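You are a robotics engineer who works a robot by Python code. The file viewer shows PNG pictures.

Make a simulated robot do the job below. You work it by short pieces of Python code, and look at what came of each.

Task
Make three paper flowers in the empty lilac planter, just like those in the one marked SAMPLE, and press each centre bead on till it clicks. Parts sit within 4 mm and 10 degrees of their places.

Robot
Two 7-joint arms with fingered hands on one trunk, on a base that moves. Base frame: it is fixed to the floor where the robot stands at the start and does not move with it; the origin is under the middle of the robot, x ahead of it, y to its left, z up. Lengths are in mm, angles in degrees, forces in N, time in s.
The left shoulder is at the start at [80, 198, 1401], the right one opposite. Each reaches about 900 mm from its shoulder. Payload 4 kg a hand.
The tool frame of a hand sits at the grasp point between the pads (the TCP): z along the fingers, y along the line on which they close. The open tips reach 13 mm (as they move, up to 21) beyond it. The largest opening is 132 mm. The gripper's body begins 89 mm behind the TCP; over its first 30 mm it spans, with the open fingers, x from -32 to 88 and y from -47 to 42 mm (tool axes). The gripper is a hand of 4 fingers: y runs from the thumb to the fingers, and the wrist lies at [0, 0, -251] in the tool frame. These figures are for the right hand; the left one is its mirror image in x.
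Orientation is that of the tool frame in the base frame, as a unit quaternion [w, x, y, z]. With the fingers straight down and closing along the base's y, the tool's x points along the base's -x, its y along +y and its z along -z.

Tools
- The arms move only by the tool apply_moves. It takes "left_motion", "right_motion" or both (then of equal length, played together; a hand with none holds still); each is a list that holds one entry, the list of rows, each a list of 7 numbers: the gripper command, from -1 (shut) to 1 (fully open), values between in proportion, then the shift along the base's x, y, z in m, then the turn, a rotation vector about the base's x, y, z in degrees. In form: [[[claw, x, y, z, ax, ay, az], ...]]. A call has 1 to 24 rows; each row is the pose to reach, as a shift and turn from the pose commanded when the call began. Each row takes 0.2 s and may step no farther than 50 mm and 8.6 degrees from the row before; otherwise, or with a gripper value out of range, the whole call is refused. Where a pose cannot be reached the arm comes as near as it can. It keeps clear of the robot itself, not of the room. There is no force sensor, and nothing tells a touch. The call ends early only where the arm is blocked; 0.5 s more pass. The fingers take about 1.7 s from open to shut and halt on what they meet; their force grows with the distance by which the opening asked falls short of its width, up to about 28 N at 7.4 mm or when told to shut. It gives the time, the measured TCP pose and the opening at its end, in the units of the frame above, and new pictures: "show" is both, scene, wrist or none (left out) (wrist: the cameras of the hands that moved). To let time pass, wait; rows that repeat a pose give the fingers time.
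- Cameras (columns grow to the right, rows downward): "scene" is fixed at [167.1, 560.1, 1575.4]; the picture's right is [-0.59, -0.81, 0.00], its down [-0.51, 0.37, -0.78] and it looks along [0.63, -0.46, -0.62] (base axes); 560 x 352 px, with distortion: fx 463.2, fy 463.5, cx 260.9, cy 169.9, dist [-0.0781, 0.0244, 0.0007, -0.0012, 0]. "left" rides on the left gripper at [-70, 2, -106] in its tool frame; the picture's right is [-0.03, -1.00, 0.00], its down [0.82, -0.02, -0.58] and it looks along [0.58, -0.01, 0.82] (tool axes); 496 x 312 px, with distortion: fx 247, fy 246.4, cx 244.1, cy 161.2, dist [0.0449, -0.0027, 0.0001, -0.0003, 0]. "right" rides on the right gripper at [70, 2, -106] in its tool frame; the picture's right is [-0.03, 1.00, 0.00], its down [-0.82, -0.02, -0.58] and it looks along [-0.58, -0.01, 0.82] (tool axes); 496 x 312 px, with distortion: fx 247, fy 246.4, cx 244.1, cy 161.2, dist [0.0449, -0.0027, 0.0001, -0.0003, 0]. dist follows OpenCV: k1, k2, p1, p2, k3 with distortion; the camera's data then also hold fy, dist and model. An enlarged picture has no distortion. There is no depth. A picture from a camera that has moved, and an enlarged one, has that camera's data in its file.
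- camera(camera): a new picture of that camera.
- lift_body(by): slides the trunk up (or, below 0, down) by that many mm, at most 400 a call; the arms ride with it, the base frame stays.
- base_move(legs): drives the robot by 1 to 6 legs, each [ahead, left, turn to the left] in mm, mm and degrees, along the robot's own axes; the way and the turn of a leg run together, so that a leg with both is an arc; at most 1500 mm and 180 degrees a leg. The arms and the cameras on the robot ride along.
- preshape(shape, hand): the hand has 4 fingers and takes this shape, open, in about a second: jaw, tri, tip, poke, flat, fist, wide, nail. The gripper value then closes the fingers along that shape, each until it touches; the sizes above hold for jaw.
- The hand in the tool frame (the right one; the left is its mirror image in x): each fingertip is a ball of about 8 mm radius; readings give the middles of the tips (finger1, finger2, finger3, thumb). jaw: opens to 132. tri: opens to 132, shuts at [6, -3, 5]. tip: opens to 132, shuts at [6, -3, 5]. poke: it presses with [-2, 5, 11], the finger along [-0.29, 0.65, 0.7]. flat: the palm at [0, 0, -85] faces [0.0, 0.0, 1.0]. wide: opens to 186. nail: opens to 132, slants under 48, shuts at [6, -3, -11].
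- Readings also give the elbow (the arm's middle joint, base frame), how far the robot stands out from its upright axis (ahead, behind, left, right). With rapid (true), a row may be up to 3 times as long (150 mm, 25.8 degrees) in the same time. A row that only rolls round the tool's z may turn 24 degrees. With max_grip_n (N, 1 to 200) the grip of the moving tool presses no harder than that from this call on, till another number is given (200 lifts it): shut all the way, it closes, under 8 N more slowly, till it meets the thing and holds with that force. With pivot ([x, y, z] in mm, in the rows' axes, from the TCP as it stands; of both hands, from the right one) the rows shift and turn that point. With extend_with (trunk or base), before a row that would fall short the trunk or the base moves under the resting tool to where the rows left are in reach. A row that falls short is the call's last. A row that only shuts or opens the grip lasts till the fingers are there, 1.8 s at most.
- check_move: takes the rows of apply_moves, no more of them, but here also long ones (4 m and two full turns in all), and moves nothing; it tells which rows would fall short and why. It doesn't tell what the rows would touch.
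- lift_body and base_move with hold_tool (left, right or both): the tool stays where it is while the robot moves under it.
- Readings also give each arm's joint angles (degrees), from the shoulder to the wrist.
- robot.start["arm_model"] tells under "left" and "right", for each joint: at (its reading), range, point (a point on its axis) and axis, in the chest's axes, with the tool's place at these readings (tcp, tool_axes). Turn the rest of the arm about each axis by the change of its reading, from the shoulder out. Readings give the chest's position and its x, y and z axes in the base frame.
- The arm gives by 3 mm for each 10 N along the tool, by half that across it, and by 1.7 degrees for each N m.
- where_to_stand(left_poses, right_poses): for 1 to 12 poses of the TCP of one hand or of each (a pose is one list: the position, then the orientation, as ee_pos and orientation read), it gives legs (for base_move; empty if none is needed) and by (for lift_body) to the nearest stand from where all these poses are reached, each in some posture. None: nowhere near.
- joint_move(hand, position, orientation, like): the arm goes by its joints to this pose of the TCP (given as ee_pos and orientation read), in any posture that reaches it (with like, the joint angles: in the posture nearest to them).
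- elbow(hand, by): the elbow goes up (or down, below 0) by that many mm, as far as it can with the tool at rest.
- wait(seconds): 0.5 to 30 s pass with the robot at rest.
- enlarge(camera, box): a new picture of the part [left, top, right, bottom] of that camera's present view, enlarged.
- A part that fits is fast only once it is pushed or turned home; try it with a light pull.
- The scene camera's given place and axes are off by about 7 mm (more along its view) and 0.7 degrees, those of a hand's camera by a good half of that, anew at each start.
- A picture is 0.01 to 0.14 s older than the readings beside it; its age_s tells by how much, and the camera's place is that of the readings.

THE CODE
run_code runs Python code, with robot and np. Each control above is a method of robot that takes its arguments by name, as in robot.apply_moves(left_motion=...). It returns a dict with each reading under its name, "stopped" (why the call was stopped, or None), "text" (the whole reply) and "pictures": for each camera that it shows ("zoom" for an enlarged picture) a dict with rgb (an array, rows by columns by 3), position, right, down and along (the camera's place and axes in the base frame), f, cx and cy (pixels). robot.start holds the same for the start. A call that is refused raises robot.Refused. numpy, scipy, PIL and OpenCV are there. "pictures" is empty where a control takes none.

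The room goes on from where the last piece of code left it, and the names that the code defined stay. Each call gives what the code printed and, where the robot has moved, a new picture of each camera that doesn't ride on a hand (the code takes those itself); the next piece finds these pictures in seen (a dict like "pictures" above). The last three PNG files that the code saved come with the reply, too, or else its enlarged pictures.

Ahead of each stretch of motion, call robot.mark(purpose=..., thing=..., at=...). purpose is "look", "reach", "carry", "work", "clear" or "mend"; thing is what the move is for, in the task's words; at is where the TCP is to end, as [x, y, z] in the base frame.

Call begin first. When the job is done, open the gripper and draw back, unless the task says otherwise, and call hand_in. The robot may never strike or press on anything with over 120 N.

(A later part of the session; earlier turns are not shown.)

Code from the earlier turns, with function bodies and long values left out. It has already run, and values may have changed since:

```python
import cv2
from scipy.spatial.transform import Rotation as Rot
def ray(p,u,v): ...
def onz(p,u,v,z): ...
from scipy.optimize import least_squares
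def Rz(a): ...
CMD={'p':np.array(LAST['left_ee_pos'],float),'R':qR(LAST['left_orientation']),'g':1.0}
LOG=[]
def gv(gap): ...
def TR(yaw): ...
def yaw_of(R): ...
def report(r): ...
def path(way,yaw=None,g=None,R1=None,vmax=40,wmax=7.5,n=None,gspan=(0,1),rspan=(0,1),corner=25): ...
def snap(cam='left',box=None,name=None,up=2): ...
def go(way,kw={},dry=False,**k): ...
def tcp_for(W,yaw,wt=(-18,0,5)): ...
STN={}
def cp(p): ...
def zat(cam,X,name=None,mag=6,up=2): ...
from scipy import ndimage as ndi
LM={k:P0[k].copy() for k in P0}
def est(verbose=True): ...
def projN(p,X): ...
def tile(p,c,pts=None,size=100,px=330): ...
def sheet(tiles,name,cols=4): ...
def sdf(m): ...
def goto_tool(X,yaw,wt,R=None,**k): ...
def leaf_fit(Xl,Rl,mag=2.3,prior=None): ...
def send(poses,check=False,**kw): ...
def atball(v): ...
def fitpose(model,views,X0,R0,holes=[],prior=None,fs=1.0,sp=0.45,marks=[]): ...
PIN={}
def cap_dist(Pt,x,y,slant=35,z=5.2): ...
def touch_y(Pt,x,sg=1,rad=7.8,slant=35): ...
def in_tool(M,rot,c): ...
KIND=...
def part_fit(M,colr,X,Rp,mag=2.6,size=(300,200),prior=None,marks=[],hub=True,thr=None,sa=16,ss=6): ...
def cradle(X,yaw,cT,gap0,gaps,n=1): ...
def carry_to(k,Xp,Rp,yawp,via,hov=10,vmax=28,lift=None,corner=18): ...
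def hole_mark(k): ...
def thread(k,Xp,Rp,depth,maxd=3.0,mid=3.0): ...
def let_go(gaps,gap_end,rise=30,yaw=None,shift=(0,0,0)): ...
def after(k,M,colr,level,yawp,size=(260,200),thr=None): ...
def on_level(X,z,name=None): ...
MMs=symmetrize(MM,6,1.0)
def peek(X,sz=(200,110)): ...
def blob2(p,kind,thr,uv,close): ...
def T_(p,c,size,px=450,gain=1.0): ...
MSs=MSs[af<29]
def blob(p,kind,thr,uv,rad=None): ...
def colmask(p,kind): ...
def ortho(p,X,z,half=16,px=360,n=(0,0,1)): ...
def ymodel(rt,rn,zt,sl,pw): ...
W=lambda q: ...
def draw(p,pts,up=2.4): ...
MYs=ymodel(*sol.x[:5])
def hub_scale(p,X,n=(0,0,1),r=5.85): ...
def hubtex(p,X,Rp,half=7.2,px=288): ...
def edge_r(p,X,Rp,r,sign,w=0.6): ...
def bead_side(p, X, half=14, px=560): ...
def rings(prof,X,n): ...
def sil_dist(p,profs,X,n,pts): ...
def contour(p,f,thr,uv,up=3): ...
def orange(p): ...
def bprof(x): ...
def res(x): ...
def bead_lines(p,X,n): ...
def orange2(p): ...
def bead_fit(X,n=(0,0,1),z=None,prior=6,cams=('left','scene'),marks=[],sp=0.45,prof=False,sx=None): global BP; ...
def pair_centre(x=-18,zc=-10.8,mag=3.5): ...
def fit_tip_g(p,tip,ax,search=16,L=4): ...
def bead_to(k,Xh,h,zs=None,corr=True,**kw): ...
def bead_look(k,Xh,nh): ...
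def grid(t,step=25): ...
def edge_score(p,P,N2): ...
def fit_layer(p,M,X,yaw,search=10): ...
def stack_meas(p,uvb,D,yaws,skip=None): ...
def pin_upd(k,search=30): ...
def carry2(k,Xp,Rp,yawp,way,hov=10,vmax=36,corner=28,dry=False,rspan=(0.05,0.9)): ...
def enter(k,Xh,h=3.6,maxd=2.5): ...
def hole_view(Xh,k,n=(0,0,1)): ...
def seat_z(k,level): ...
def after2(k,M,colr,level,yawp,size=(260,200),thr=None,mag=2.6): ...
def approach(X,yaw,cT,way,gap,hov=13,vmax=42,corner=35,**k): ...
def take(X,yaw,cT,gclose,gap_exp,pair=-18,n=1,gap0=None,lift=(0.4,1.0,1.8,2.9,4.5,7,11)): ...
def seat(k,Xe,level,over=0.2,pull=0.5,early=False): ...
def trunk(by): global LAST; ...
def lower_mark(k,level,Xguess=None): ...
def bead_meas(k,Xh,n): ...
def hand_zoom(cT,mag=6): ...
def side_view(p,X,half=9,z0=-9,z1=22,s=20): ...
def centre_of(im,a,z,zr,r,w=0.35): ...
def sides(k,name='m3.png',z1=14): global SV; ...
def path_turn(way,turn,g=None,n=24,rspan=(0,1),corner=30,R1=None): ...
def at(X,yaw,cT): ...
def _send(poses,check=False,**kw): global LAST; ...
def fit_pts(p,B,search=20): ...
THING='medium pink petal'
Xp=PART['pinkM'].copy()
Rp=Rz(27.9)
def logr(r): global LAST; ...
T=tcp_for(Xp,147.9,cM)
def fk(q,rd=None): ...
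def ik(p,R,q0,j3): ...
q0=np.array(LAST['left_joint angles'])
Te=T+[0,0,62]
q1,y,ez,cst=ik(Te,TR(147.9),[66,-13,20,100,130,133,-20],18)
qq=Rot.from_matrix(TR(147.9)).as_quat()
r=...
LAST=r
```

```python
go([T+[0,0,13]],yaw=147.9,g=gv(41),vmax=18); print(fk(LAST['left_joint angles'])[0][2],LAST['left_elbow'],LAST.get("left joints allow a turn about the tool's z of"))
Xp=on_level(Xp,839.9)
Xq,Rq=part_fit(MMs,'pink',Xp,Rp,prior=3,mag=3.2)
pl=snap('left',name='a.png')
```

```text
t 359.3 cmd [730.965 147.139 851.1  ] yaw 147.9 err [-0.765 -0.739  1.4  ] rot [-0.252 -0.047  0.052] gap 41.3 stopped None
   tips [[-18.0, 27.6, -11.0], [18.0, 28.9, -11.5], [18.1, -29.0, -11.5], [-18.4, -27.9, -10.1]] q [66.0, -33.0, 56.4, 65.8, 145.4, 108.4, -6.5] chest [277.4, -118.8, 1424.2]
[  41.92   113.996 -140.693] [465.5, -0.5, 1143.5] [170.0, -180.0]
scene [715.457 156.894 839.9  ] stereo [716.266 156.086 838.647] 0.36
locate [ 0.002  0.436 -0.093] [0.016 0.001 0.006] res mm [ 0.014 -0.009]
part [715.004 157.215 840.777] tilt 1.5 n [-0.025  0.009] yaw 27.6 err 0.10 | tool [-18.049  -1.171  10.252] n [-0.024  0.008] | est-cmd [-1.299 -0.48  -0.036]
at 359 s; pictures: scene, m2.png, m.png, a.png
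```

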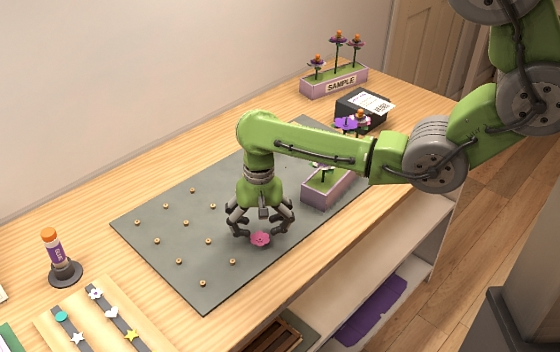

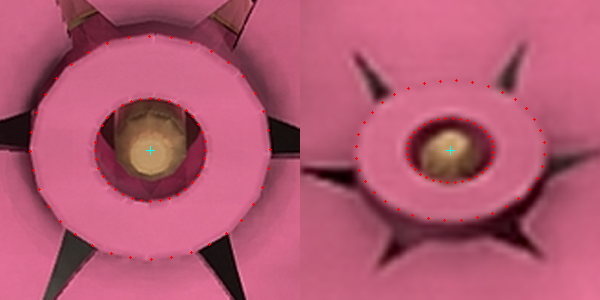

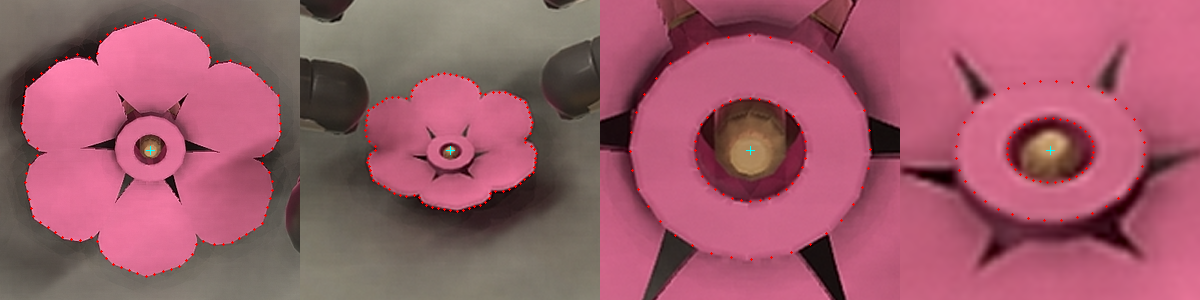

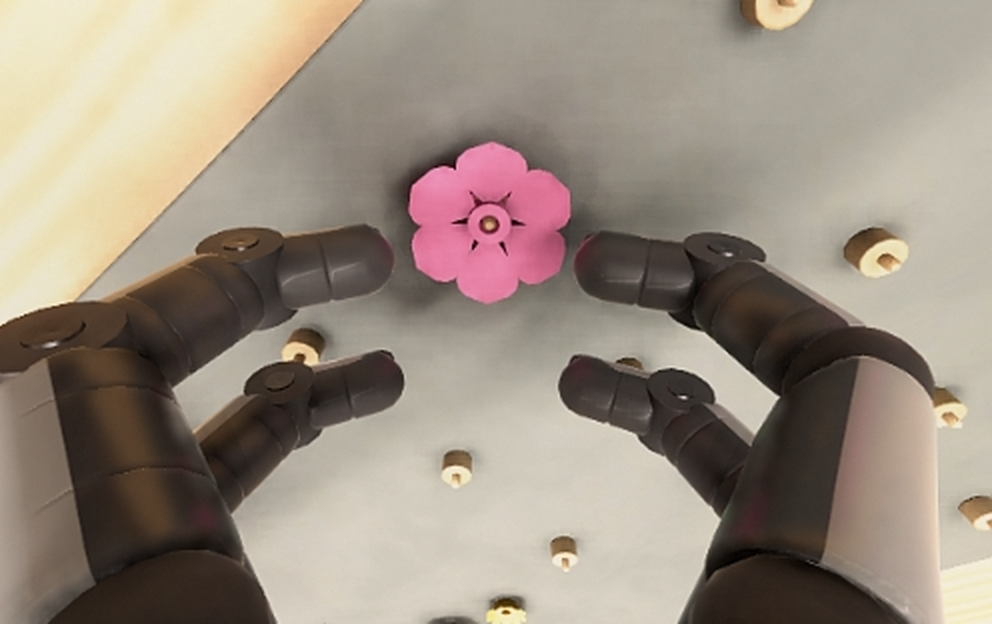

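```python
Xp=np.array([715.35,156.95,840.05]); take(Xp,147.7,[-18,0.1,-1.5],gv(20),23.3)
t,R=est(False); Xq,Rq=part_fit(MMs,'pink',t+R@np.array([-18,0,-1.0]),Rz(27.7),prior=6,mag=3.2,sa=26,ss=9); sheet(pin_upd('M',search=10),'m2.png')
```

```text
t 361.8 cmd [731.917 147.896 838.586] yaw 147.7 err [-1.417  0.504  0.914] rot [-0.144 -0.035 -0.213] gap 26.3 stopped None
   tips [[-18.7, 23.6, -9.8], [17.7, 19.1, -10.5], [18.7, -19.2, -11.0], [-18.1, -23.3, -9.6]] q [66.0, -31.3, 54.4, 64.4, 146.4, 106.1, -5.8] chest [277.2, -119.0, 1424.3]
half width 23.450000000000003 expected 23.3
t 363.5 cmd [731.917 147.896 849.586] yaw 147.7 err [0.483 0.604 0.214] rot [-0.254 -0.003 -0.213] gap 26.4 stopped None
   tips [[-18.7, 23.6, -9.8], [17.7, 19.1, -10.5], [18.7, -19.2, -11.0], [-18.1, -24.4, -11.3]] q [66.0, -32.4, 56.0, 65.4, 145.5, 108.1, -6.8] chest [277.3, -118.9, 1424.2]
part [715.727 157.676 850.823] tilt 1.2 n [-0.02  -0.003] yaw 28.3 err 0.14 | tool [-18.628  -0.029  -1.445] n [-0.014  0.015] | est-cmd [-0.498 -0.261 -0.175]
pin M green [  0.596  -3.572 133.756] score 7.1 | edges [  0.521  -3.551 133.757] 6.5
at 364 s; pictures: scene, m.png, m2.png
```

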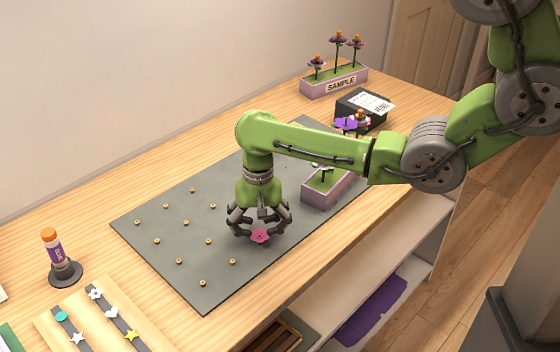

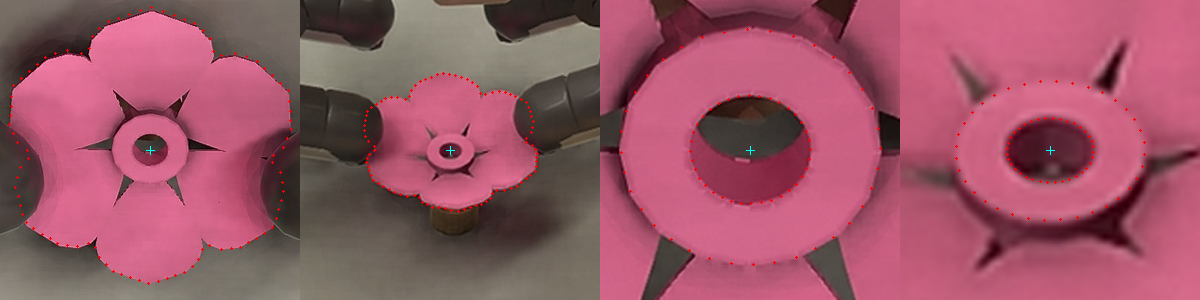

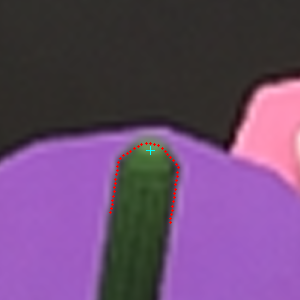

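```python
import inspect
way=[(800,110,-90),(850,10,-8),(825,-90,8)]
r=carry2('M',Xq,Rq,36.3,way,hov=10,dry=True)
print(r)
print(PIN)
```

```text
T [ 785.831 -134.157 1019.556] yaw 155.5
16 every row is in reach
None
{'L': (array([746.194, -46.228, 921.31 ]), array([ 0.003, -0.003,  1.   ]), array([746.275, -46.322, 951.01 ])), 'R': (array([ 790.743, -199.512,  951.581]), array([0., 0., 1.]), array([ 790.743, -199.512,  981.281])), 'M': (array([ 768.816, -125.689,  981.569]), array([ 0.004, -0.024,  1.   ]), array([ 768.92 , -126.398, 1011.26 ]))}
at 364 s; pictures: scene
```

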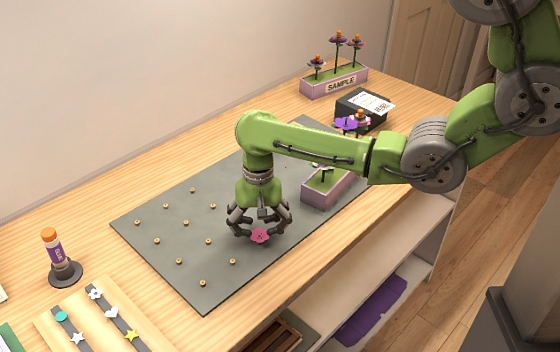

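```python
Xh,Rh=carry2('M',Xq,Rq,36.3,way,hov=10)
print(LAST['left_joints'] if 'left_joints' in LAST else [k for k in LAST])
tl=pin_upd('M')
Xh,Rh=part_fit(MMs,'pink',Xh,Rh,mag=3.2,sa=24,ss=9)
print('offset from pin',Xh-PIN['M'][2])
```

```text
T [ 785.831 -134.157 1019.556] yaw 155.5
t 367.1 cmd [ 785.831 -134.157 1019.556] yaw 155.5 err [-0.331 -1.443  0.244] rot [ 0.037  0.294 -0.337] gap 24.7 stopped None
   tips [[-18.3, 23.1, -9.4], [17.9, 18.4, -10.7], [17.8, -17.9, -11.1], [-18.5, -23.1, -10.0]] q [15.6, -30.4, 75.2, 67.6, 119.3, 149.7, 24.6] chest [278.4, -119.5, 1427.0]
['stopped', 'text', 'time_s', 'left_ee_pos', 'left_orientation', 'left_finger_gap', 'left_shape', 'left_fingertips', 'left_joint angles', 'left_elbow', 'right_ee_pos', 'right_orientation', 'right_finger_gap', 'right_shape', 'right_fingertips', 'right_joint angles', 'right_elbow', "left joints allow a turn about the tool's z of", 'trunk travel left (down, up)', 'robot x, y, heading', 'stands out', 'chest position', 'chest axes', 'pictures']
pin M green [ -0.487  -2.336 133.781] score 6.3 | edges [  0.71   -3.793 133.75 ] 6.7
part [ 768.46  -127.976 1019.976] tilt 1.9 n [0.032 0.01 ] yaw 35.4 err 0.30 | tool [-18.466   0.209  -0.756] n [ 0.009 -0.007] | est-cmd [-0.541 -1.387 -0.619]
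offset from pin [-0.65  -1.336  8.722]
at 367 s; pictures: scene, m.png
```

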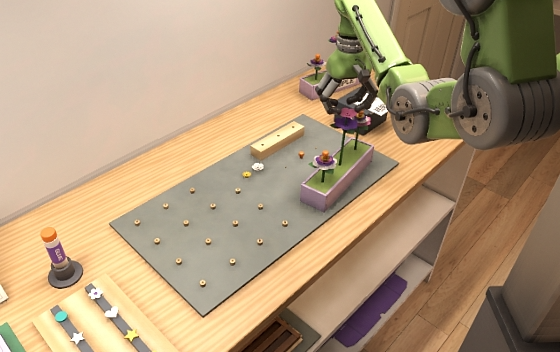

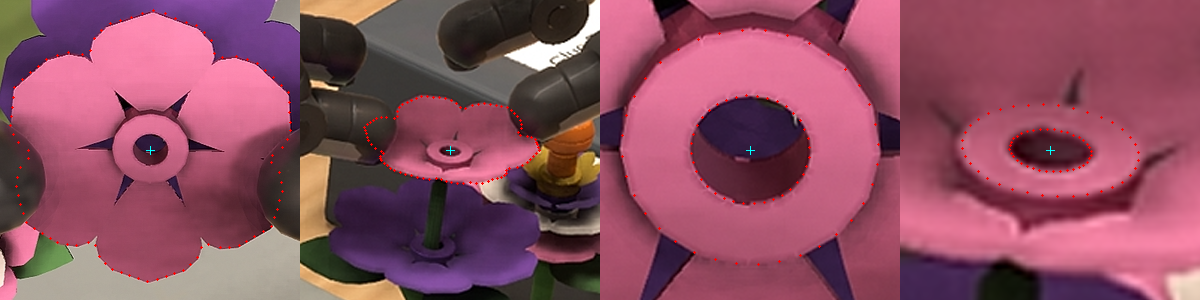

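```python
tip=LM['holeM']+np.array([0.52,-3.55,133.76]); piv=LM['holeM']-[0,0,15]; ax=(tip-piv)/np.linalg.norm(tip-piv); PIN['M']=(tip-ax*29.7,ax,tip)
Xe=enter('M',Xh,3.3); hole_view(Xe,'M')
```

```text
t 367.9 cmd [ 786.29  -132.578 1014.144] yaw 155.5 err [-0.59  -1.422  0.156] rot [-0.075  0.318 -0.336] gap 24.7 stopped None
   tips [[-18.3, 23.1, -9.4], [17.9, 18.4, -10.7], [17.8, -17.9, -11.1], [-18.5, -23.1, -10.0]] q [15.9, -30.1, 73.9, 68.1, 120.2, 148.8, 25.1] chest [278.4, -119.4, 1427.0]
est-cmd [-0.388 -2.046 -0.143] [-0.051  0.23  -0.394]
at 368 s; pictures: scene, m3.png
```

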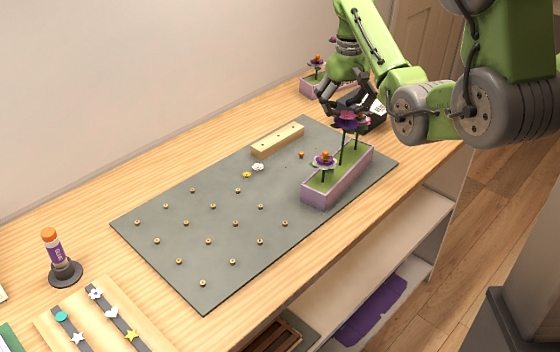

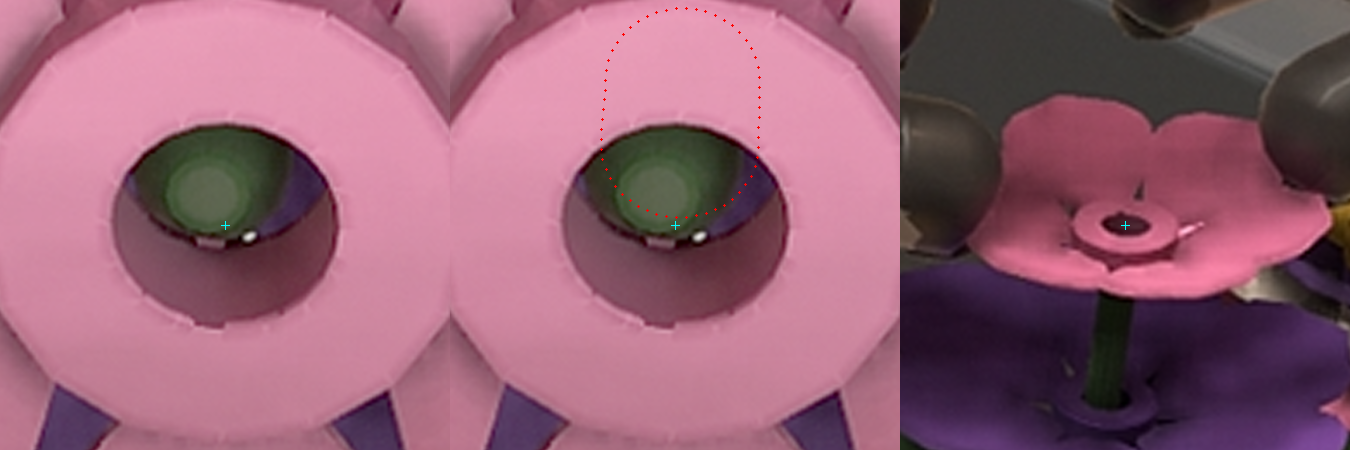

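```python
d=CMD['R']@np.array([0.2,0.5,0]); d[2]=0
hole=LM['holeM']; Xe2=Xe.copy()
# seat with the small centring folded into the first rows
dd=np.r_[(hole-Xe)[:2],0]; L=np.linalg.norm(dd); dd*=(L+0.5)/L
tot=Xe[2]-seat_z('M',3)+0.1; p0=CMD['p'].copy(); n=int(np.ceil(tot/3.0)); s=np.linspace(0,1,n+1)[1:]; s=1-(1-s)**1.25
print(tot,n,dd)
send([(p0+d*(1 if i>0 else 0.8)+dd*np.clip((tot*u-3)/max(tot-5,0.5),0,1)-[0,0,tot*u],CMD['R'],CMD['g']) for i,u in enumerate(s)])
Xs=Xe+dd-[0,0,tot]
pin_upd('M')
Xs,Rs=part_fit(MMs,'pink',Xs,Rh,mag=3.2,hub=False,prior=15)
print('seat',Xs[2]-seat_z('M',3), Xs-hole)
```

```text
18.509999999999856 7 [-0.592  4.045  0.   ]
t 369.6 cmd [ 785.672 -129.071  995.634] yaw 155.5 err [ 0.128 -0.529  0.066] rot [-0.075  0.318 -0.336] gap 24.7 stopped None
   tips [[-18.3, 23.1, -9.4], [17.9, 18.4, -10.7], [17.8, -17.9, -11.1], [-18.5, -23.1, -10.0]] q [16.7, -29.1, 69.3, 70.2, 123.0, 145.2, 27.2] chest [278.2, -119.3, 1427.0]
pin M green [ -0.203   1.044 133.796] score 6.3 | edges [ -0.332   1.224 133.795] 5.2
part [ 768.083 -122.185  996.387] tilt 1.4 n [0.018 0.016] yaw 35.7 err 0.25 | tool [-18.38    0.252  -0.916] n [-0.007 -0.005] | est-cmd [-0.821 -0.6   -0.471]
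seat 0.23304187856194858 [ -0.316   0.662 118.883]
at 370 s; pictures: scene, m.png
```

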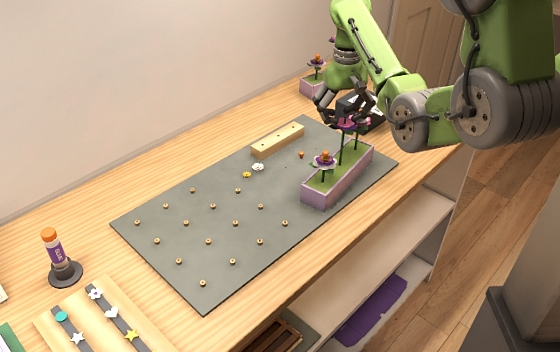

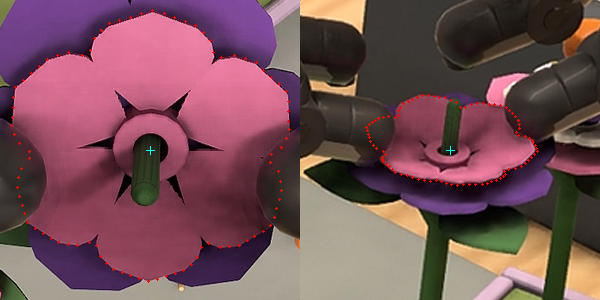

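```python
let_go([35,41],41,rise=32)
X3,R3=after2('M',MMs,'pink',3,36.3,mag=3.0)
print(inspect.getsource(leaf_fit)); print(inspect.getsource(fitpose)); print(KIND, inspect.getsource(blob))
```

```text
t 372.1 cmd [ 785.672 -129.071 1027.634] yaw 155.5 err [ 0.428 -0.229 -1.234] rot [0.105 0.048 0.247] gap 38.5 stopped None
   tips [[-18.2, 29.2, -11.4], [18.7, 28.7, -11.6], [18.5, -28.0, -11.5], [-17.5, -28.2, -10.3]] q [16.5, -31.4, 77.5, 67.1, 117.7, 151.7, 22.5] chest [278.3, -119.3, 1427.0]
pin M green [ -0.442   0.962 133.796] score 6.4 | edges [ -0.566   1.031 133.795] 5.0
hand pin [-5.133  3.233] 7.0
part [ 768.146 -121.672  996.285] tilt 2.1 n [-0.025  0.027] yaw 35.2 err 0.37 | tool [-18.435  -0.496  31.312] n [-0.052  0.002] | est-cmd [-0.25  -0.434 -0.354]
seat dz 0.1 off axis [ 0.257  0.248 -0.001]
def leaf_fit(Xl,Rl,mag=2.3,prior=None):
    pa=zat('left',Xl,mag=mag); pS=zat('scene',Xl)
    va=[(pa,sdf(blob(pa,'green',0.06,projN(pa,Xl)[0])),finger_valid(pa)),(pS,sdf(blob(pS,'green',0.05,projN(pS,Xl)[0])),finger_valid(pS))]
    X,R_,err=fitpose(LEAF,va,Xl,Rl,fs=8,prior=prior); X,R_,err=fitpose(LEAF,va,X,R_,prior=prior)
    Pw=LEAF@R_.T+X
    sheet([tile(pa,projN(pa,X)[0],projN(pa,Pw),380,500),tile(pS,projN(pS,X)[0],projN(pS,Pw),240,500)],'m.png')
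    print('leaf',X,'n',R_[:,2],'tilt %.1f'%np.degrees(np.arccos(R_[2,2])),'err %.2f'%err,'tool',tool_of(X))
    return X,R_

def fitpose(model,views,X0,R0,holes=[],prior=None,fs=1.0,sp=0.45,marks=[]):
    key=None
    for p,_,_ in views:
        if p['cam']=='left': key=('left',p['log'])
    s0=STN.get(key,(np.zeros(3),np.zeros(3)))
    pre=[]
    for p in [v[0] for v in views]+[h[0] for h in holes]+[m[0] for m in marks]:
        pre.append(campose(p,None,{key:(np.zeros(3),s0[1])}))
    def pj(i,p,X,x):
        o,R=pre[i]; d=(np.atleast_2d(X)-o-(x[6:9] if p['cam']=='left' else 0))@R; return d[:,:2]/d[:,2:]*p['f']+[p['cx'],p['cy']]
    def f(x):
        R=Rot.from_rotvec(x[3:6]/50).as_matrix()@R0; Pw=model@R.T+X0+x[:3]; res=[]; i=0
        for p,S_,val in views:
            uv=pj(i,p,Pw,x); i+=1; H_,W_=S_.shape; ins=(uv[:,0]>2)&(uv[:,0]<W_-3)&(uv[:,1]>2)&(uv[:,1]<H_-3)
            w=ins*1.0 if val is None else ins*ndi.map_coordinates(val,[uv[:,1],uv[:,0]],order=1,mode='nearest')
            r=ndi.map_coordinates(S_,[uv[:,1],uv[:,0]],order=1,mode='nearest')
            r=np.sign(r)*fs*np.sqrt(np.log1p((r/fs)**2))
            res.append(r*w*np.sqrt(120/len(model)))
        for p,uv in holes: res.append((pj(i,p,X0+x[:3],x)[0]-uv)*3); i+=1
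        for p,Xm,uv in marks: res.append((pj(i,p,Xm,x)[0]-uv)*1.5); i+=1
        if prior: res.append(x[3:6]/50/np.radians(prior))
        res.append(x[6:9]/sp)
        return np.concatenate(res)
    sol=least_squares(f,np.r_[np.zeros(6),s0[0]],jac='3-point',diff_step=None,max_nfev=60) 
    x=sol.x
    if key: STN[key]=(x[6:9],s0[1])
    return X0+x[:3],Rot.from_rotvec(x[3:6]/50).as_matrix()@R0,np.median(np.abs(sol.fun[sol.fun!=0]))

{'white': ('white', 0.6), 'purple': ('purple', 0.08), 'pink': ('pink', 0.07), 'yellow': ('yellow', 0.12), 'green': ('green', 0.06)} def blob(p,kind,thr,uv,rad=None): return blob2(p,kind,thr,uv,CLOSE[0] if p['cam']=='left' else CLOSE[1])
at 372 s; pictures: scene, m2.png, m.png
```

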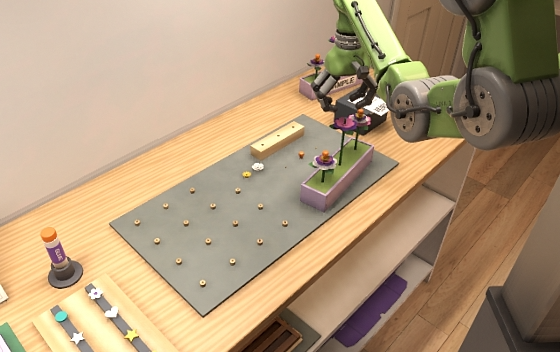

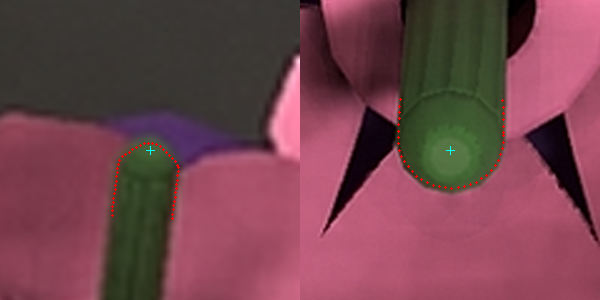

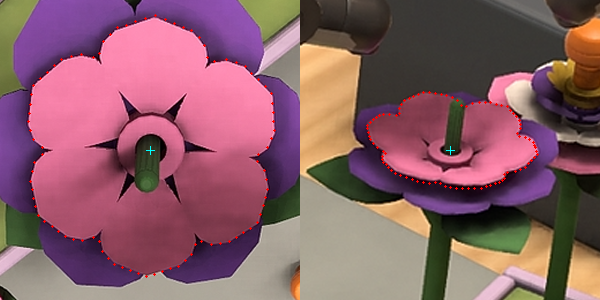

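```python
pS=zat('scene',LM['ws']); 
Sd=sdf(blob(pS,'white',0.42,projN(pS,LM['ws'])[0]))+0.3
Mx=MSs[::max(1,len(MSs)//150)]
best=[]
for y0 in range(0,72,12):
    X,R_,err=fitpose(Mx,[(pS,Sd,None)],LM['ws'],Rz(y0),fs=3,prior=1.0)
    # put on level
    Xl=on_level(X,LM['ws'][2]); best.append((err,y0,Xl,np.degrees(np.arctan2(R_[1,0],R_[0,0])),X,R_))
def sc_(y):
    def f(x):
        Pw=Mx@Rz(x[2]).T+[x[0],x[1],LM['ws'][2]]; uv=projN(pS,Pw); return ndi.map_coordinates(Sd,[uv[:,1],uv[:,0]],order=1,mode='nearest')
    s=least_squares(f,[LM['ws'][0],LM['ws'][1],y],loss='soft_l1',f_scale=2); return s.cost,s.x
res=sorted([sc_(y) for y in range(0,72,9)],key=lambda a:a[0])
for r in res: print(r)
x=res[0][1]; Xw=np.array([x[0],x[1],LM['ws'][2]]); Pw=Mx@Rz(x[2]).T+Xw
sheet([tile(pS,projN(pS,Xw)[0],projN(pS,Pw),120,500),tile(pS,projN(pS,Xw)[0],None,350,500)],'m.png')
print(LM)
```

```text
scene [942.073 -13.392 831.888] stereo [ 9700.236 -6474.529 -7409.747] 202.62
locate [-0.026  0.1   -0.093] [3.248 0.187 0.092] res mm [ 0.003 -0.004]
scene [941.961 -13.515 831.888] stereo [-4693.135  3986.173  6193.952] 243.34
locate [ 0.089  0.22  -0.113] [-1.235 -0.02  -2.644] res mm [ 0.009 -0.003]
scene [941.97  -13.51  831.888] stereo [-4566.248  3986.188  6197.872] 225.22
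locate [ 0.087  0.22  -0.115] [-7.383 -0.014 -2.994] res mm [ 0.01  -0.003]
scene [941.967 -13.69  831.888] stereo [ 21778.337 -15321.978 -19020.324] 41.11
locate [-0.018 -0.056  0.021] [-6.372 -0.004 -2.88 ] res mm [-0.002  0.001]
scene [942.072 -13.431 831.888] stereo [ 8364.389 -5489.831 -6277.688] 46.17
locate [-0.047 -0.152  0.051] [-4.261 -0.001 -1.904] res mm [-0.006  0.002]
scene [942.045 -13.414 831.888] stereo [ 9081.844 -5995.866 -6828.789] 166.82
locate [-0.048 -0.139  0.043] [-0.606  0.002 -2.284] res mm [-0.006  0.001]
(np.float64(3.4999788098843965e-06), array([ 1.890e+08, -1.519e+08,  8.641e+01]))
(np.float64(3.5125902924093566e-06), array([ 1.854e+08, -1.567e+08,  8.639e+01]))
(np.float64(17249.369646619205), array([1473.706, -735.599,  -11.2  ]))
(np.float64(17249.369646619205), array([1411.851, -777.279,  -13.2  ]))
(np.float64(17249.369646619205), array([1431.855, -765.003,   18.424]))
(np.float64(17249.369646619205), array([1475.74 , -733.901,   60.811]))
(np.float64(17249.369646619205), array([1526.404, -694.986,   89.066]))
(np.float64(17249.369646619205), array([1509.091, -710.917,   74.665]))
{'holeL': array([746.033, -46.041, 877.411]), 'holeM': array([ 768.399, -122.847,  877.504]), 'holeR': array([ 790.743, -199.512,  877.681]), 'y3': array([ 970.567, -224.239,  831.702]), 'y2': array([877.321, -17.247, 831.626]), 'y1': array([917.36 ,  49.226, 831.854]), 'ws': array([924.852,   8.754, 831.888]), 'b1': array([894.984, -46.133, 833.602]), 'b2': array([ 904.437, -106.622,  833.068]), 'b3': array([ 901.761, -169.08 ,  840.751]), 'st1': array([981.443, -33.883, 849.615]), 'st2': array([991.083, -94.546, 849.201]), 'st3': array([1000.969, -155.783,  848.485]), 'blockcorner_bot': array([956.519, -11.389, 820.928]), 'blockcorner_top': array([956.528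, -11.684, 850.384]), 'pm': array([879.636, 101.433, 840.821]), 'leaf': array([803.661,  90.252, 839.499]), 'wl': array([726.35 ,  79.496, 839.385]), 'ps': array([946.603, 118.893, 831.364]), 'plcorner_bot': array([701.577, -13.652, 828.444]), 'plcorner_top': array([772.029,   6.843, 876.11 ]), 'pinkL': array([701.291, 316.377, 835.   ]), 'pinkM': array([724.65 , 159.291, 835.   ]), 'whiteL': array([736.848,  80.998, 835.   ]), 'leaf1': array([869.133, 261.54 , 835.   ]), 'leaf2': array([802.958, 171.226, 835.   ]), 'leaf3': array([815.058,  92.339, 835.   ]), 'purpL': array([881.518, 182.953, 835.   ]), 'purpM': array([892.569, 104.431, 835.   ]), 'whiteM': array([947.487, 272.89 , 835.   ]), 'purpS': array([948.292, 203.894, 825.   ]), 'pinkS': array([961.84 , 121.881, 825.   ]), 'st3tip': array([ 983.143, -153.625,  991.297]), 'st3col': array([ 983.677, -154.217,  962.902]), 'st1base': array([970.139, -38.568, 856.5  ]), 'st2base': array([978.53 , -98.225, 856.5  ]), 'st3base': array([ 986.542, -158.031,  856.5  ]), 'leaf_t1': array([770.391, 103.67 , 839.119]), 'leaf_t2': array([832.153, 112.224, 838.843])}
at 372 s; pictures: m2.png, m.png
```

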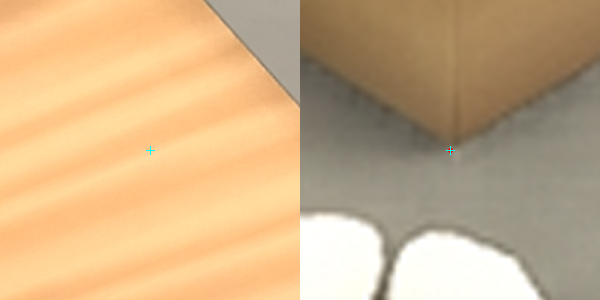

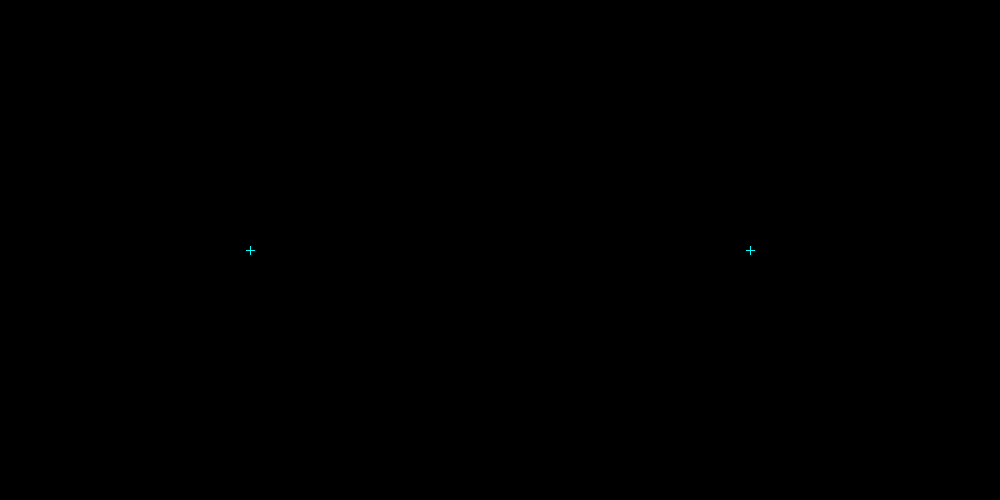

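```python
STN.pop(('left',len(LOG)-1),None)
pS=zat('scene',LM['ws']); uv=projN(pS,LM['ws'])[0]; print(uv,pS['rgb'].shape)
Pw=Mx+LM['ws']
b=blob(pS,'white',0.42,uv); print(b.sum())
sheet([tile(pS,uv,projN(pS,Pw),200,500),tile(pS,uv,None,450,500)],'m.png')
```

```text
[279.172 174.241] (350, 560, 3)
181913
at 372 s; pictures: m.png
```

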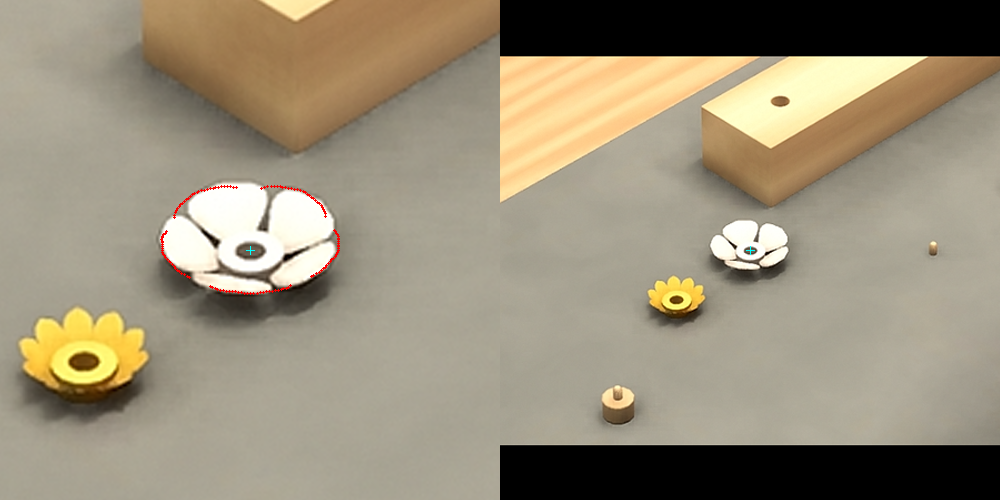

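```python
Sd=sdf(blob(pS,'white',0.68,uv))+0.3
res=sorted([sc_(y) for y in range(0,72,9)],key=lambda a:a[0])
for r in res: print(r)
x=res[0][1]; Xw=np.array([x[0],x[1],LM['ws'][2]]); Pw=Mx@Rz(x[2]).T+Xw
sheet([tile(pS,projN(pS,Xw)[0],projN(pS,Pw),120,500),tile(pS,projN(pS,Xw)[0],None,120,500)],'m.png')
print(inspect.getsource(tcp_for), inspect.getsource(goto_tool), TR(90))
```

```text
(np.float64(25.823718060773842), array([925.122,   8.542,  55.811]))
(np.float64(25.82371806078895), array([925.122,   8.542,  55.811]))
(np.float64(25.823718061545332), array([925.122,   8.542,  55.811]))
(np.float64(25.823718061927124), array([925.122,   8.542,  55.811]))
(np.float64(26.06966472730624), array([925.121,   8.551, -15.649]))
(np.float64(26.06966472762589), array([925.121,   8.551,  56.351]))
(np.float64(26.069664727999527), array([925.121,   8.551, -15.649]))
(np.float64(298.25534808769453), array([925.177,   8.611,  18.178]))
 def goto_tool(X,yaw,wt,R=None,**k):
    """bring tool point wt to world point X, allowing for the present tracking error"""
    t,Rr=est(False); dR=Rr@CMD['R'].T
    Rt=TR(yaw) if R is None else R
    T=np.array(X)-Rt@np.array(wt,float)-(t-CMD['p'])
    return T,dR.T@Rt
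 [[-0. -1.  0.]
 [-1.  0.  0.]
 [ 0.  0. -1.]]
at 372 s; pictures: m.png
```

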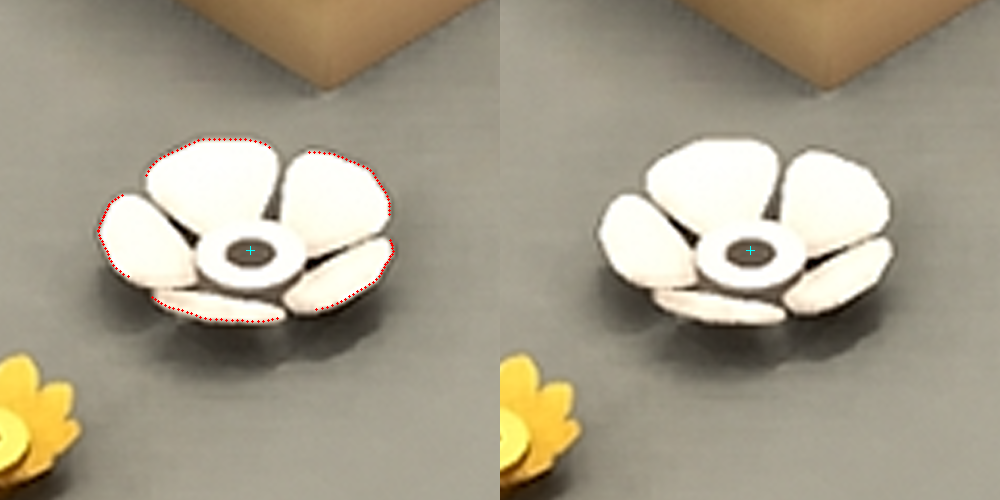

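```python
LM['ws']=Xw
ph=zat('scene',np.array([965,-20,845.]))
t,R=est(False)
pf=zat('scene',t+[0,0,35],mag=3.5)
tips=np.array(LAST['left_fingertips'])
P=[]
for tp in tips:
    s=np.sign(tp[1])
    for a in np.linspace(0,40,9): P.append(tp+np.array([0,s*a*0.707,-a*0.707]))
P=np.array(P)@R.T+t
im=cv2.resize(ph['rgb'],None,fx=2,fy=2,interpolation=cv2.INTER_CUBIC)
from PIL import Image
Image.fromarray(im).save('h.png')
sheet([tile(pf,projN(pf,t+[0,0,35])[0],projN(pf,P),340,800)],'m.png')
print(LAST['trunk travel left (down, up)'],LAST["left joints allow a turn about the tool's z of"],LAST['left_joint angles'])
print([ (j['range']) for j in robot.start['arm_model']['left']['joints']] if isinstance(robot.start['arm_model']['left'],dict) and 'joints' in robot.start['arm_model']['left'] else robot.start['arm_model']['left'])
print(MYs[:,2].max(), np.linalg.norm(MYs[:,:2],axis=1).max(), MSs[:,2].max(), np.linalg.norm(MSs[:,:2],axis=1).max())
```

```text
[-834.0, 6.0] [200.0, -160.0] [16.5, -31.4, 77.5, 67.1, 117.7, 151.7, 22.5]
{'at': [-4.57, -59.53, 93.04, 83.59, 109.25, 160.19, -156.17], 'range': [[-107.0, 107.0], [-66.0, 124.0], [-26.0, 95.0], [2.0, 147.0], [-164.0, 164.0], [-164.0, 164.0], [-172.0, 172.0]], 'point': [[78.9, 197.5, 100.2], [79.0, 197.5, 0.2], [-65.2, 209.0, -85.1], [57.2, 199.3, -205.1], [160.2, 191.0, -192.6], [344.3, 176.3, -98.0], [344.3, 176.3, -168.0]], 'axis': [[-0.0007, 0.0, 1.0], [-0.0797, -0.9968, -0.0001], [-0.0797, -0.9968, -0.0001], [-0.0797, -0.9968, -0.0001], [-0.887, 0.0709, -0.4562], [-0.7927, 0.3497, 0.4993], [-0.001, 0.0002, 1.0]], 'slides': [False, False, False, False, False, False, False], 'tcp': [344.5, 176.3, -349.3], 'tool_axes': [[-1.0, -0.0002, -0.001], [-0.0002, 1.0, -0.0002], [0.001, -0.0002, -1.0]]}
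2.5556331886639647 11.195916021563397 3.0 15.732755967732748
at 372 s; pictures: h.png, m.png
```

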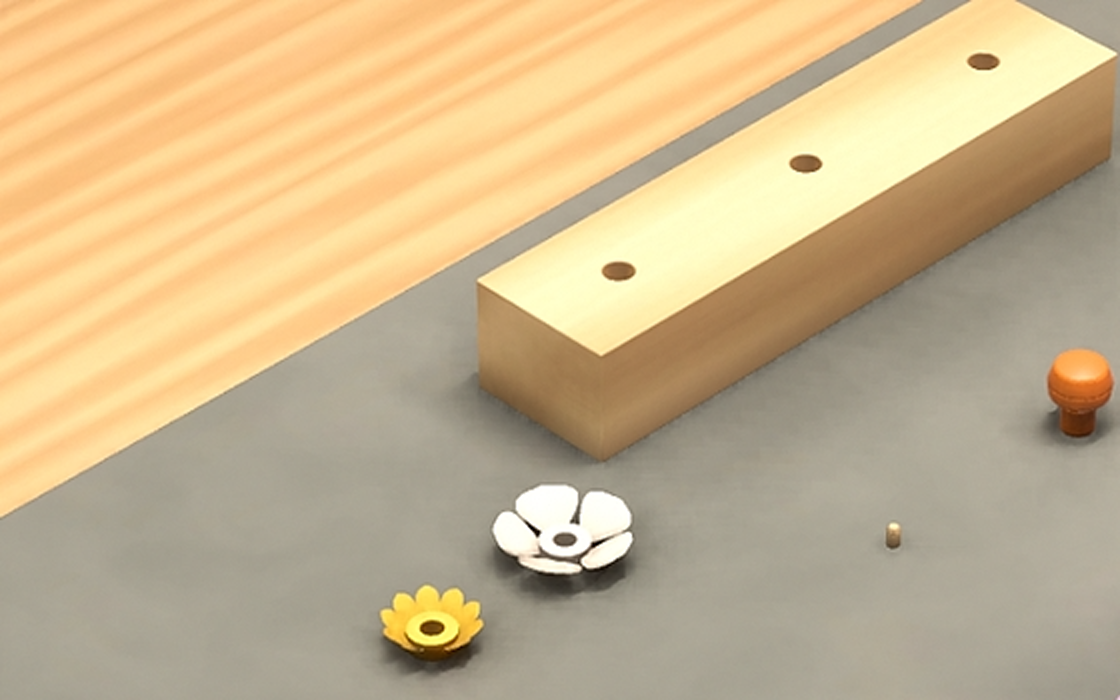

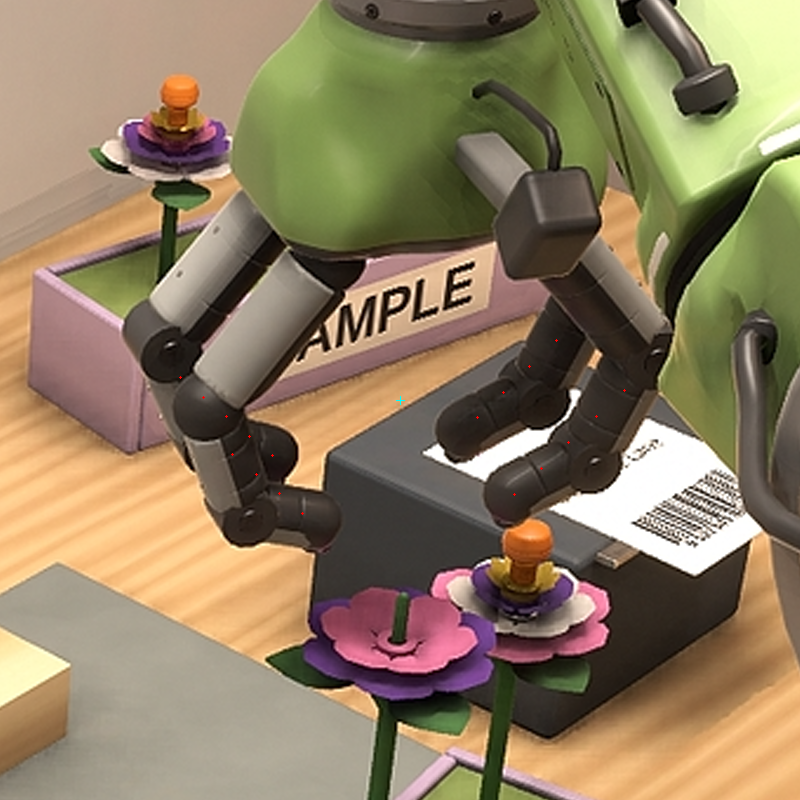

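```python
for nm,(u,v),z in [('bot',(300.5,230.5),None),('top',(301,178),None)]:
    pass
o,d=ray(cp(ph),300.5,230.5); 
for z in (822,824,826): print(z,onz(cp(ph),300.5,230.5,z))
print(onz(cp(ph),301,178,857),onz(cp(ph),238.5,140.5,857))
print(type(LOG[0]), LOG[-1].keys() if isinstance(LOG[-1],dict) else LOG[-1])
```

```text
822 [952.595 -21.63  822.   ]
824 [950.498 -20.088 824.   ]
826 [948.402 -18.546 826.   ]
[946.002 -17.175 857.   ] [985.169 -11.591 857.   ]
<class 'dict'> dict_keys(['cmd', 'r'])
at 372 s; pictures: none, as the robot has not moved
```

```python
def shd(r):
    c=np.array(r['chest position']); A=np.array(r['chest axes']); return c+A.T@np.array([79,197.5,0]) if A.shape==(3,3) else None
rows=[]
for i,e in enumerate(LOG):
    r=e['r']
    try: p=np.array(r['left_ee_pos']); s=shd(r)
    except Exception as ex: continue
    if p[2]>985 or r['stopped']: rows.append((i,p.round(0),round(float(np.linalg.norm((p-s)[:2]))),r['left_joint angles'],r['chest position'][2],r['stopped'],np.round(r['left_elbow'])))
for r in rows: print(*r)
```

```text
0 [ 721. -159. 1053.] 303 [6.7, -49.1, 93.2, 73.2, 107.7, 162.1, -150.4] 1402.4 None [ 473.  -15. 1197.]
1 [ 851. -194. 1039.] 435 [10.7, -6.7, 67.4, 56.0, 110.0, 159.2, -94.4] 1404.5 None [ 590.  -69. 1187.]
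2 [1004. -174. 1018.] 569 [19.4, 37.0, 24.4, 43.9, 131.1, 133.0, -22.2] 1408.2 None [ 711.  -84. 1227.]
5 [ 988. -175.  992.] 553 [19.1, 31.3, 25.3, 48.1, 132.0, 132.2, -21.3] 1408.0 None [ 694.  -80. 1203.]
6 [ 988. -172.  993.] 552 [19.2, 31.5, 25.3, 47.9, 131.7, 132.2, -21.4] 1408.2 None [ 696.  -80. 1201.]
11 [ 772. -142. 1010.] 342 [11.9, -28.2, 72.6, 70.4, 103.5, 164.1, -41.1] 1408.6 None [ 517.  -33. 1166.]
12 [ 774. -142. 1001.] 343 [11.5, -27.9, 69.5, 72.6, 107.7, 158.8, -36.0] 1410.2 None [ 511.  -31. 1161.]
15 [ 777. -147. 1033.] 347 [10.9, -30.4, 79.7, 66.7, 103.0, 164.0, -40.4] 1410.2 None [ 517.  -35. 1180.]
25 [ 794. -215. 1006.] 396 [4.3, -14.3, 58.1, 72.8, 112.9, 155.7, -23.3] 1412.4 None [ 543.  -62. 1153.]
90 [ 800. -238.  987.] 413 [3.1, -6.3, 40.0, 82.8, 121.6, 147.9, -14.1] 1421.5 None [ 544.  -64. 1133.]
93 [ 799. -238.  995.] 412 [3.3, -6.7, 41.8, 82.3, 120.0, 149.9, -15.9] 1421.5 None [ 545.  -65. 1141.]
97 [ 808. -212.  990.] 405 [6.2, -3.9, 39.7, 80.5, 111.3, 158.1, 4.9] 1420.7 None [ 557.  -67. 1142.]
100 [ 803. -212.  998.] 400 [5.8, -6.0, 43.2, 79.8, 108.8, 161.0, 3.1] 1420.7 None [ 558.  -64. 1144.]
104 [ 793. -217.  990.] 394 [5.2, -9.7, 47.6, 77.1, 116.1, 154.2, -24.8] 1422.4 None [ 547.  -60. 1148.]
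107 [ 793. -218.  998.] 394 [5.1, -10.6, 50.2, 76.2, 114.3, 156.3, -26.5] 1422.4 None [ 546.  -63. 1150.]
111 [ 802. -212.  993.] 400 [6.4, -9.3, 44.4, 81.5, 118.7, 151.2, 6.9] 1422.0 None [ 543.  -57. 1137.]
112 [ 801. -212.  985.] 400 [6.3, -8.8, 42.1, 82.4, 120.4, 149.2, 8.7] 1422.0 None [ 544.  -57. 1137.]
114 [ 802. -214. 1000.] 401 [6.1, -9.9, 46.5, 80.9, 116.9, 153.4, 5.4] 1422.0 None [ 546.  -57. 1144.]
120 [ 798. -218.  990.] 400 [4.3, -11.1, 51.8, 73.3, 117.0, 150.8, 0.3] 1420.6 None [ 548.  -62. 1149.]
123 [ 800. -216. 1004.] 400 [4.8, -11.8, 55.5, 71.4, 114.4, 154.0, -3.0] 1420.6 None [ 551.  -63. 1159.]
127 [ 802. -217. 1005.] 401 [5.3, -12.2, 57.4, 68.5, 117.7, 151.3, -6.2] 1426.3 None [ 550.  -61. 1169.]
131 [ 812. -201.  992.] 402 [7.4, -20.0, 72.4, 53.5, 130.2, 133.9, -116.6] 1426.3 None [ 544.  -55. 1193.]
138 [ 806. -200. 1015.] 396 [7.2, -22.0, 77.9, 52.4, 126.8, 138.6, -122.4] 1424.9 None [ 541.  -57. 1205.]
142 [ 800.  -92. 1016.] 353 [25.3, -22.8, 63.5, 75.0, 109.3, 164.9, 73.0] 1425.7 None [ 527.  -21. 1166.]
143 [ 794.  -97. 1011.] 347 [32.9, -21.6, 76.0, 50.7, 122.9, 165.0, 70.2] 1425.7 None [ 554.  -14. 1201.]
144 [793. -97. 998.] 346 [32.8, -20.6, 72.2, 52.2, 127.2, 160.2, 74.4] 1427.5 None [ 552.  -13. 1193.]
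146 [ 808.  -78. 1014.] 356 [30.0, -26.5, 75.9, 59.5, 125.1, 150.9, 81.8] 1430.2 None [ 531.  -17. 1197.]
150 [ 787. -119. 1019.] 347 [18.4, -32.9, 75.4, 69.6, 122.7, 146.0, 60.9] 1429.6 None [ 504.  -22. 1191.]
151 [ 786. -118. 1014.] 346 [18.8, -33.0, 74.2, 70.4, 123.5, 145.0, 61.3] 1429.6 None [ 499.  -21. 1186.]
152 [ 786. -117.  991.] 345 [18.6, -31.1, 68.6, 72.1, 126.8, 140.5, 64.8] 1429.6 None [ 502.  -20. 1175.]
153 [ 785. -115. 1027.] 344 [18.8, -33.6, 76.5, 70.0, 121.4, 147.6, 59.3] 1429.6 None [ 505.  -21. 1191.]
154 [ 771.   -7. 1006.] 313 [37.2, -42.8, 78.4, 74.5, 125.6, 142.2, 30.8] 1429.1 stopped in row 7 (right hand): the arm was blocked; the commanded pose is now the measured one [ 471.   -6. 1189.]
155 [ 771.   -7. 1006.] 313 [37.1, -42.9, 78.4, 74.5, 125.6, 142.2, 30.9] 1429.2 None [ 471.   -6. 1189.]
162 [ 786. -136. 1020.] 351 [15.6, -30.4, 75.2, 67.6, 119.3, 149.7, 24.6] 1427.0 None [ 513.  -27. 1188.]
163 [ 786. -134. 1014.] 351 [15.9, -30.1, 73.9, 68.1, 120.2, 148.8, 25.1] 1427.0 None [ 512.  -27. 1186.]
164 [ 786. -130.  996.] 349 [16.7, -29.1, 69.3, 70.2, 123.0, 145.2, 27.2] 1427.0 None [ 509.  -30. 1175.]
165 [ 786. -129. 1026.] 349 [16.5, -31.4, 77.5, 67.1, 117.7, 151.7, 22.5] 1427.0 None [ 515.  -29. 1192.]
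at 372 s; pictures: none, as the robot has not moved
```

```python
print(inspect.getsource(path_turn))
cS=(-18,0,-1.1)
for yw in (-16,-10):
    T=tcp_for(LM['ws'],yw,cS)
    for j3 in (20,35,50):
        q,a,b,c=ik(T,TR(yw),[39,20,j3,70,140,120,-150],j3); print(yw,j3,q.round(1),round(c,3))
for i,e in enumerate(LOG):
    r=e['r']
    if 'left_ee_pos' in r:
        p=np.array(r['left_ee_pos'])
        if p[2]<850 and np.linalg.norm(p[:2]-[915,10])<130: print(i,p.round(0),'yaw %.0f'%yaw_of(e['cmd']['R']),r['left_joint angles'])
```

```text
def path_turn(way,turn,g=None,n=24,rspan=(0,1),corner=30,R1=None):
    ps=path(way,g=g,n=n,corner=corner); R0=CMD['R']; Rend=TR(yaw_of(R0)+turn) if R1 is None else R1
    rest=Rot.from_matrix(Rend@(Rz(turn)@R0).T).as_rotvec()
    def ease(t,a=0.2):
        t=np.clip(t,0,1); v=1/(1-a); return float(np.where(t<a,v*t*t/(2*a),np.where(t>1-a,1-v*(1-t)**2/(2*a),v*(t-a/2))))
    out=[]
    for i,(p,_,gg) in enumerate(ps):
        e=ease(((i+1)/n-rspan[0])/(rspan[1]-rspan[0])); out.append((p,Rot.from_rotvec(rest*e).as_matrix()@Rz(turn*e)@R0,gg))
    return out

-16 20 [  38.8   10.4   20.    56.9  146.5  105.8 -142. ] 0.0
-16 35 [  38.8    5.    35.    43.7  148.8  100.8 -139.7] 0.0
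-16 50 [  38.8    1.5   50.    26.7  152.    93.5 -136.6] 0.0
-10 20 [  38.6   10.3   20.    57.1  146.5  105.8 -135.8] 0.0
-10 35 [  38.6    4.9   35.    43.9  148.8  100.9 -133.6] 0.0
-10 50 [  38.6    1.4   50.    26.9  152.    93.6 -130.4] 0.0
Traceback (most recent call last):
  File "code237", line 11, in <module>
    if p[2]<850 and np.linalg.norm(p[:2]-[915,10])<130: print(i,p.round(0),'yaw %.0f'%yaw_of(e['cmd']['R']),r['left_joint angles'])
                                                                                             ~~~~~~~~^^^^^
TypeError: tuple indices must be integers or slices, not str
at 372 s; pictures: none, as the robot has not moved
```

```python
THING='small white petal'
T=tcp_for(LM['ws'],-16,cS)
def path_turn2(way,turn,g,n=24,a=0.15,corner=35):
    ps=path(way,g=g,n=n,corner=corner); R0=CMD['R']; Rend=TR(yaw_of(R0)+turn)
    rest=Rot.from_matrix(Rend@(Rz(turn)@R0).T).as_rotvec(); v=1/(1-a); out=[]
    for i,(p,_,gg) in enumerate(ps):
        t=(i+1)/n; e=float(np.where(t<a,v*t*t/(2*a),np.where(t>1-a,1-v*(1-t)**2/(2*a),v*(t-a/2))))
        out.append((p,Rot.from_rotvec(rest*e).as_matrix()@Rz(turn*e)@R0,gg))
    return out
ps=path_turn2([(850,-85,1025),(898,-2,935),T+[0,0,50],T+[0,0,13]],-16-yaw_of(CMD['R']),gv(31))
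for p,R_,g in ps[::2]+ps[-1:]: print(p.round(0),'%.0f'%yaw_of(R_))
print(send(ps,check=True)['text'].split('\n')[0])
```

```text
[ 787. -128. 1028.] 154
[ 796. -122. 1027.] 145
[ 815. -109. 1026.] 129
[ 839.  -91. 1023.] 112
[ 858.  -70. 1008.] 95
[871. -49. 986.] 78
[883. -28. 963.] 61
[894.  -8. 938.] 45
[902.   5. 910.] 28
[906.  11. 879.] 11
[908.  13. 856.] -5
[908.  14. 845.] -15
[908.  14. 844.] -16
every row is in reach
at 372 s; pictures: scene
```

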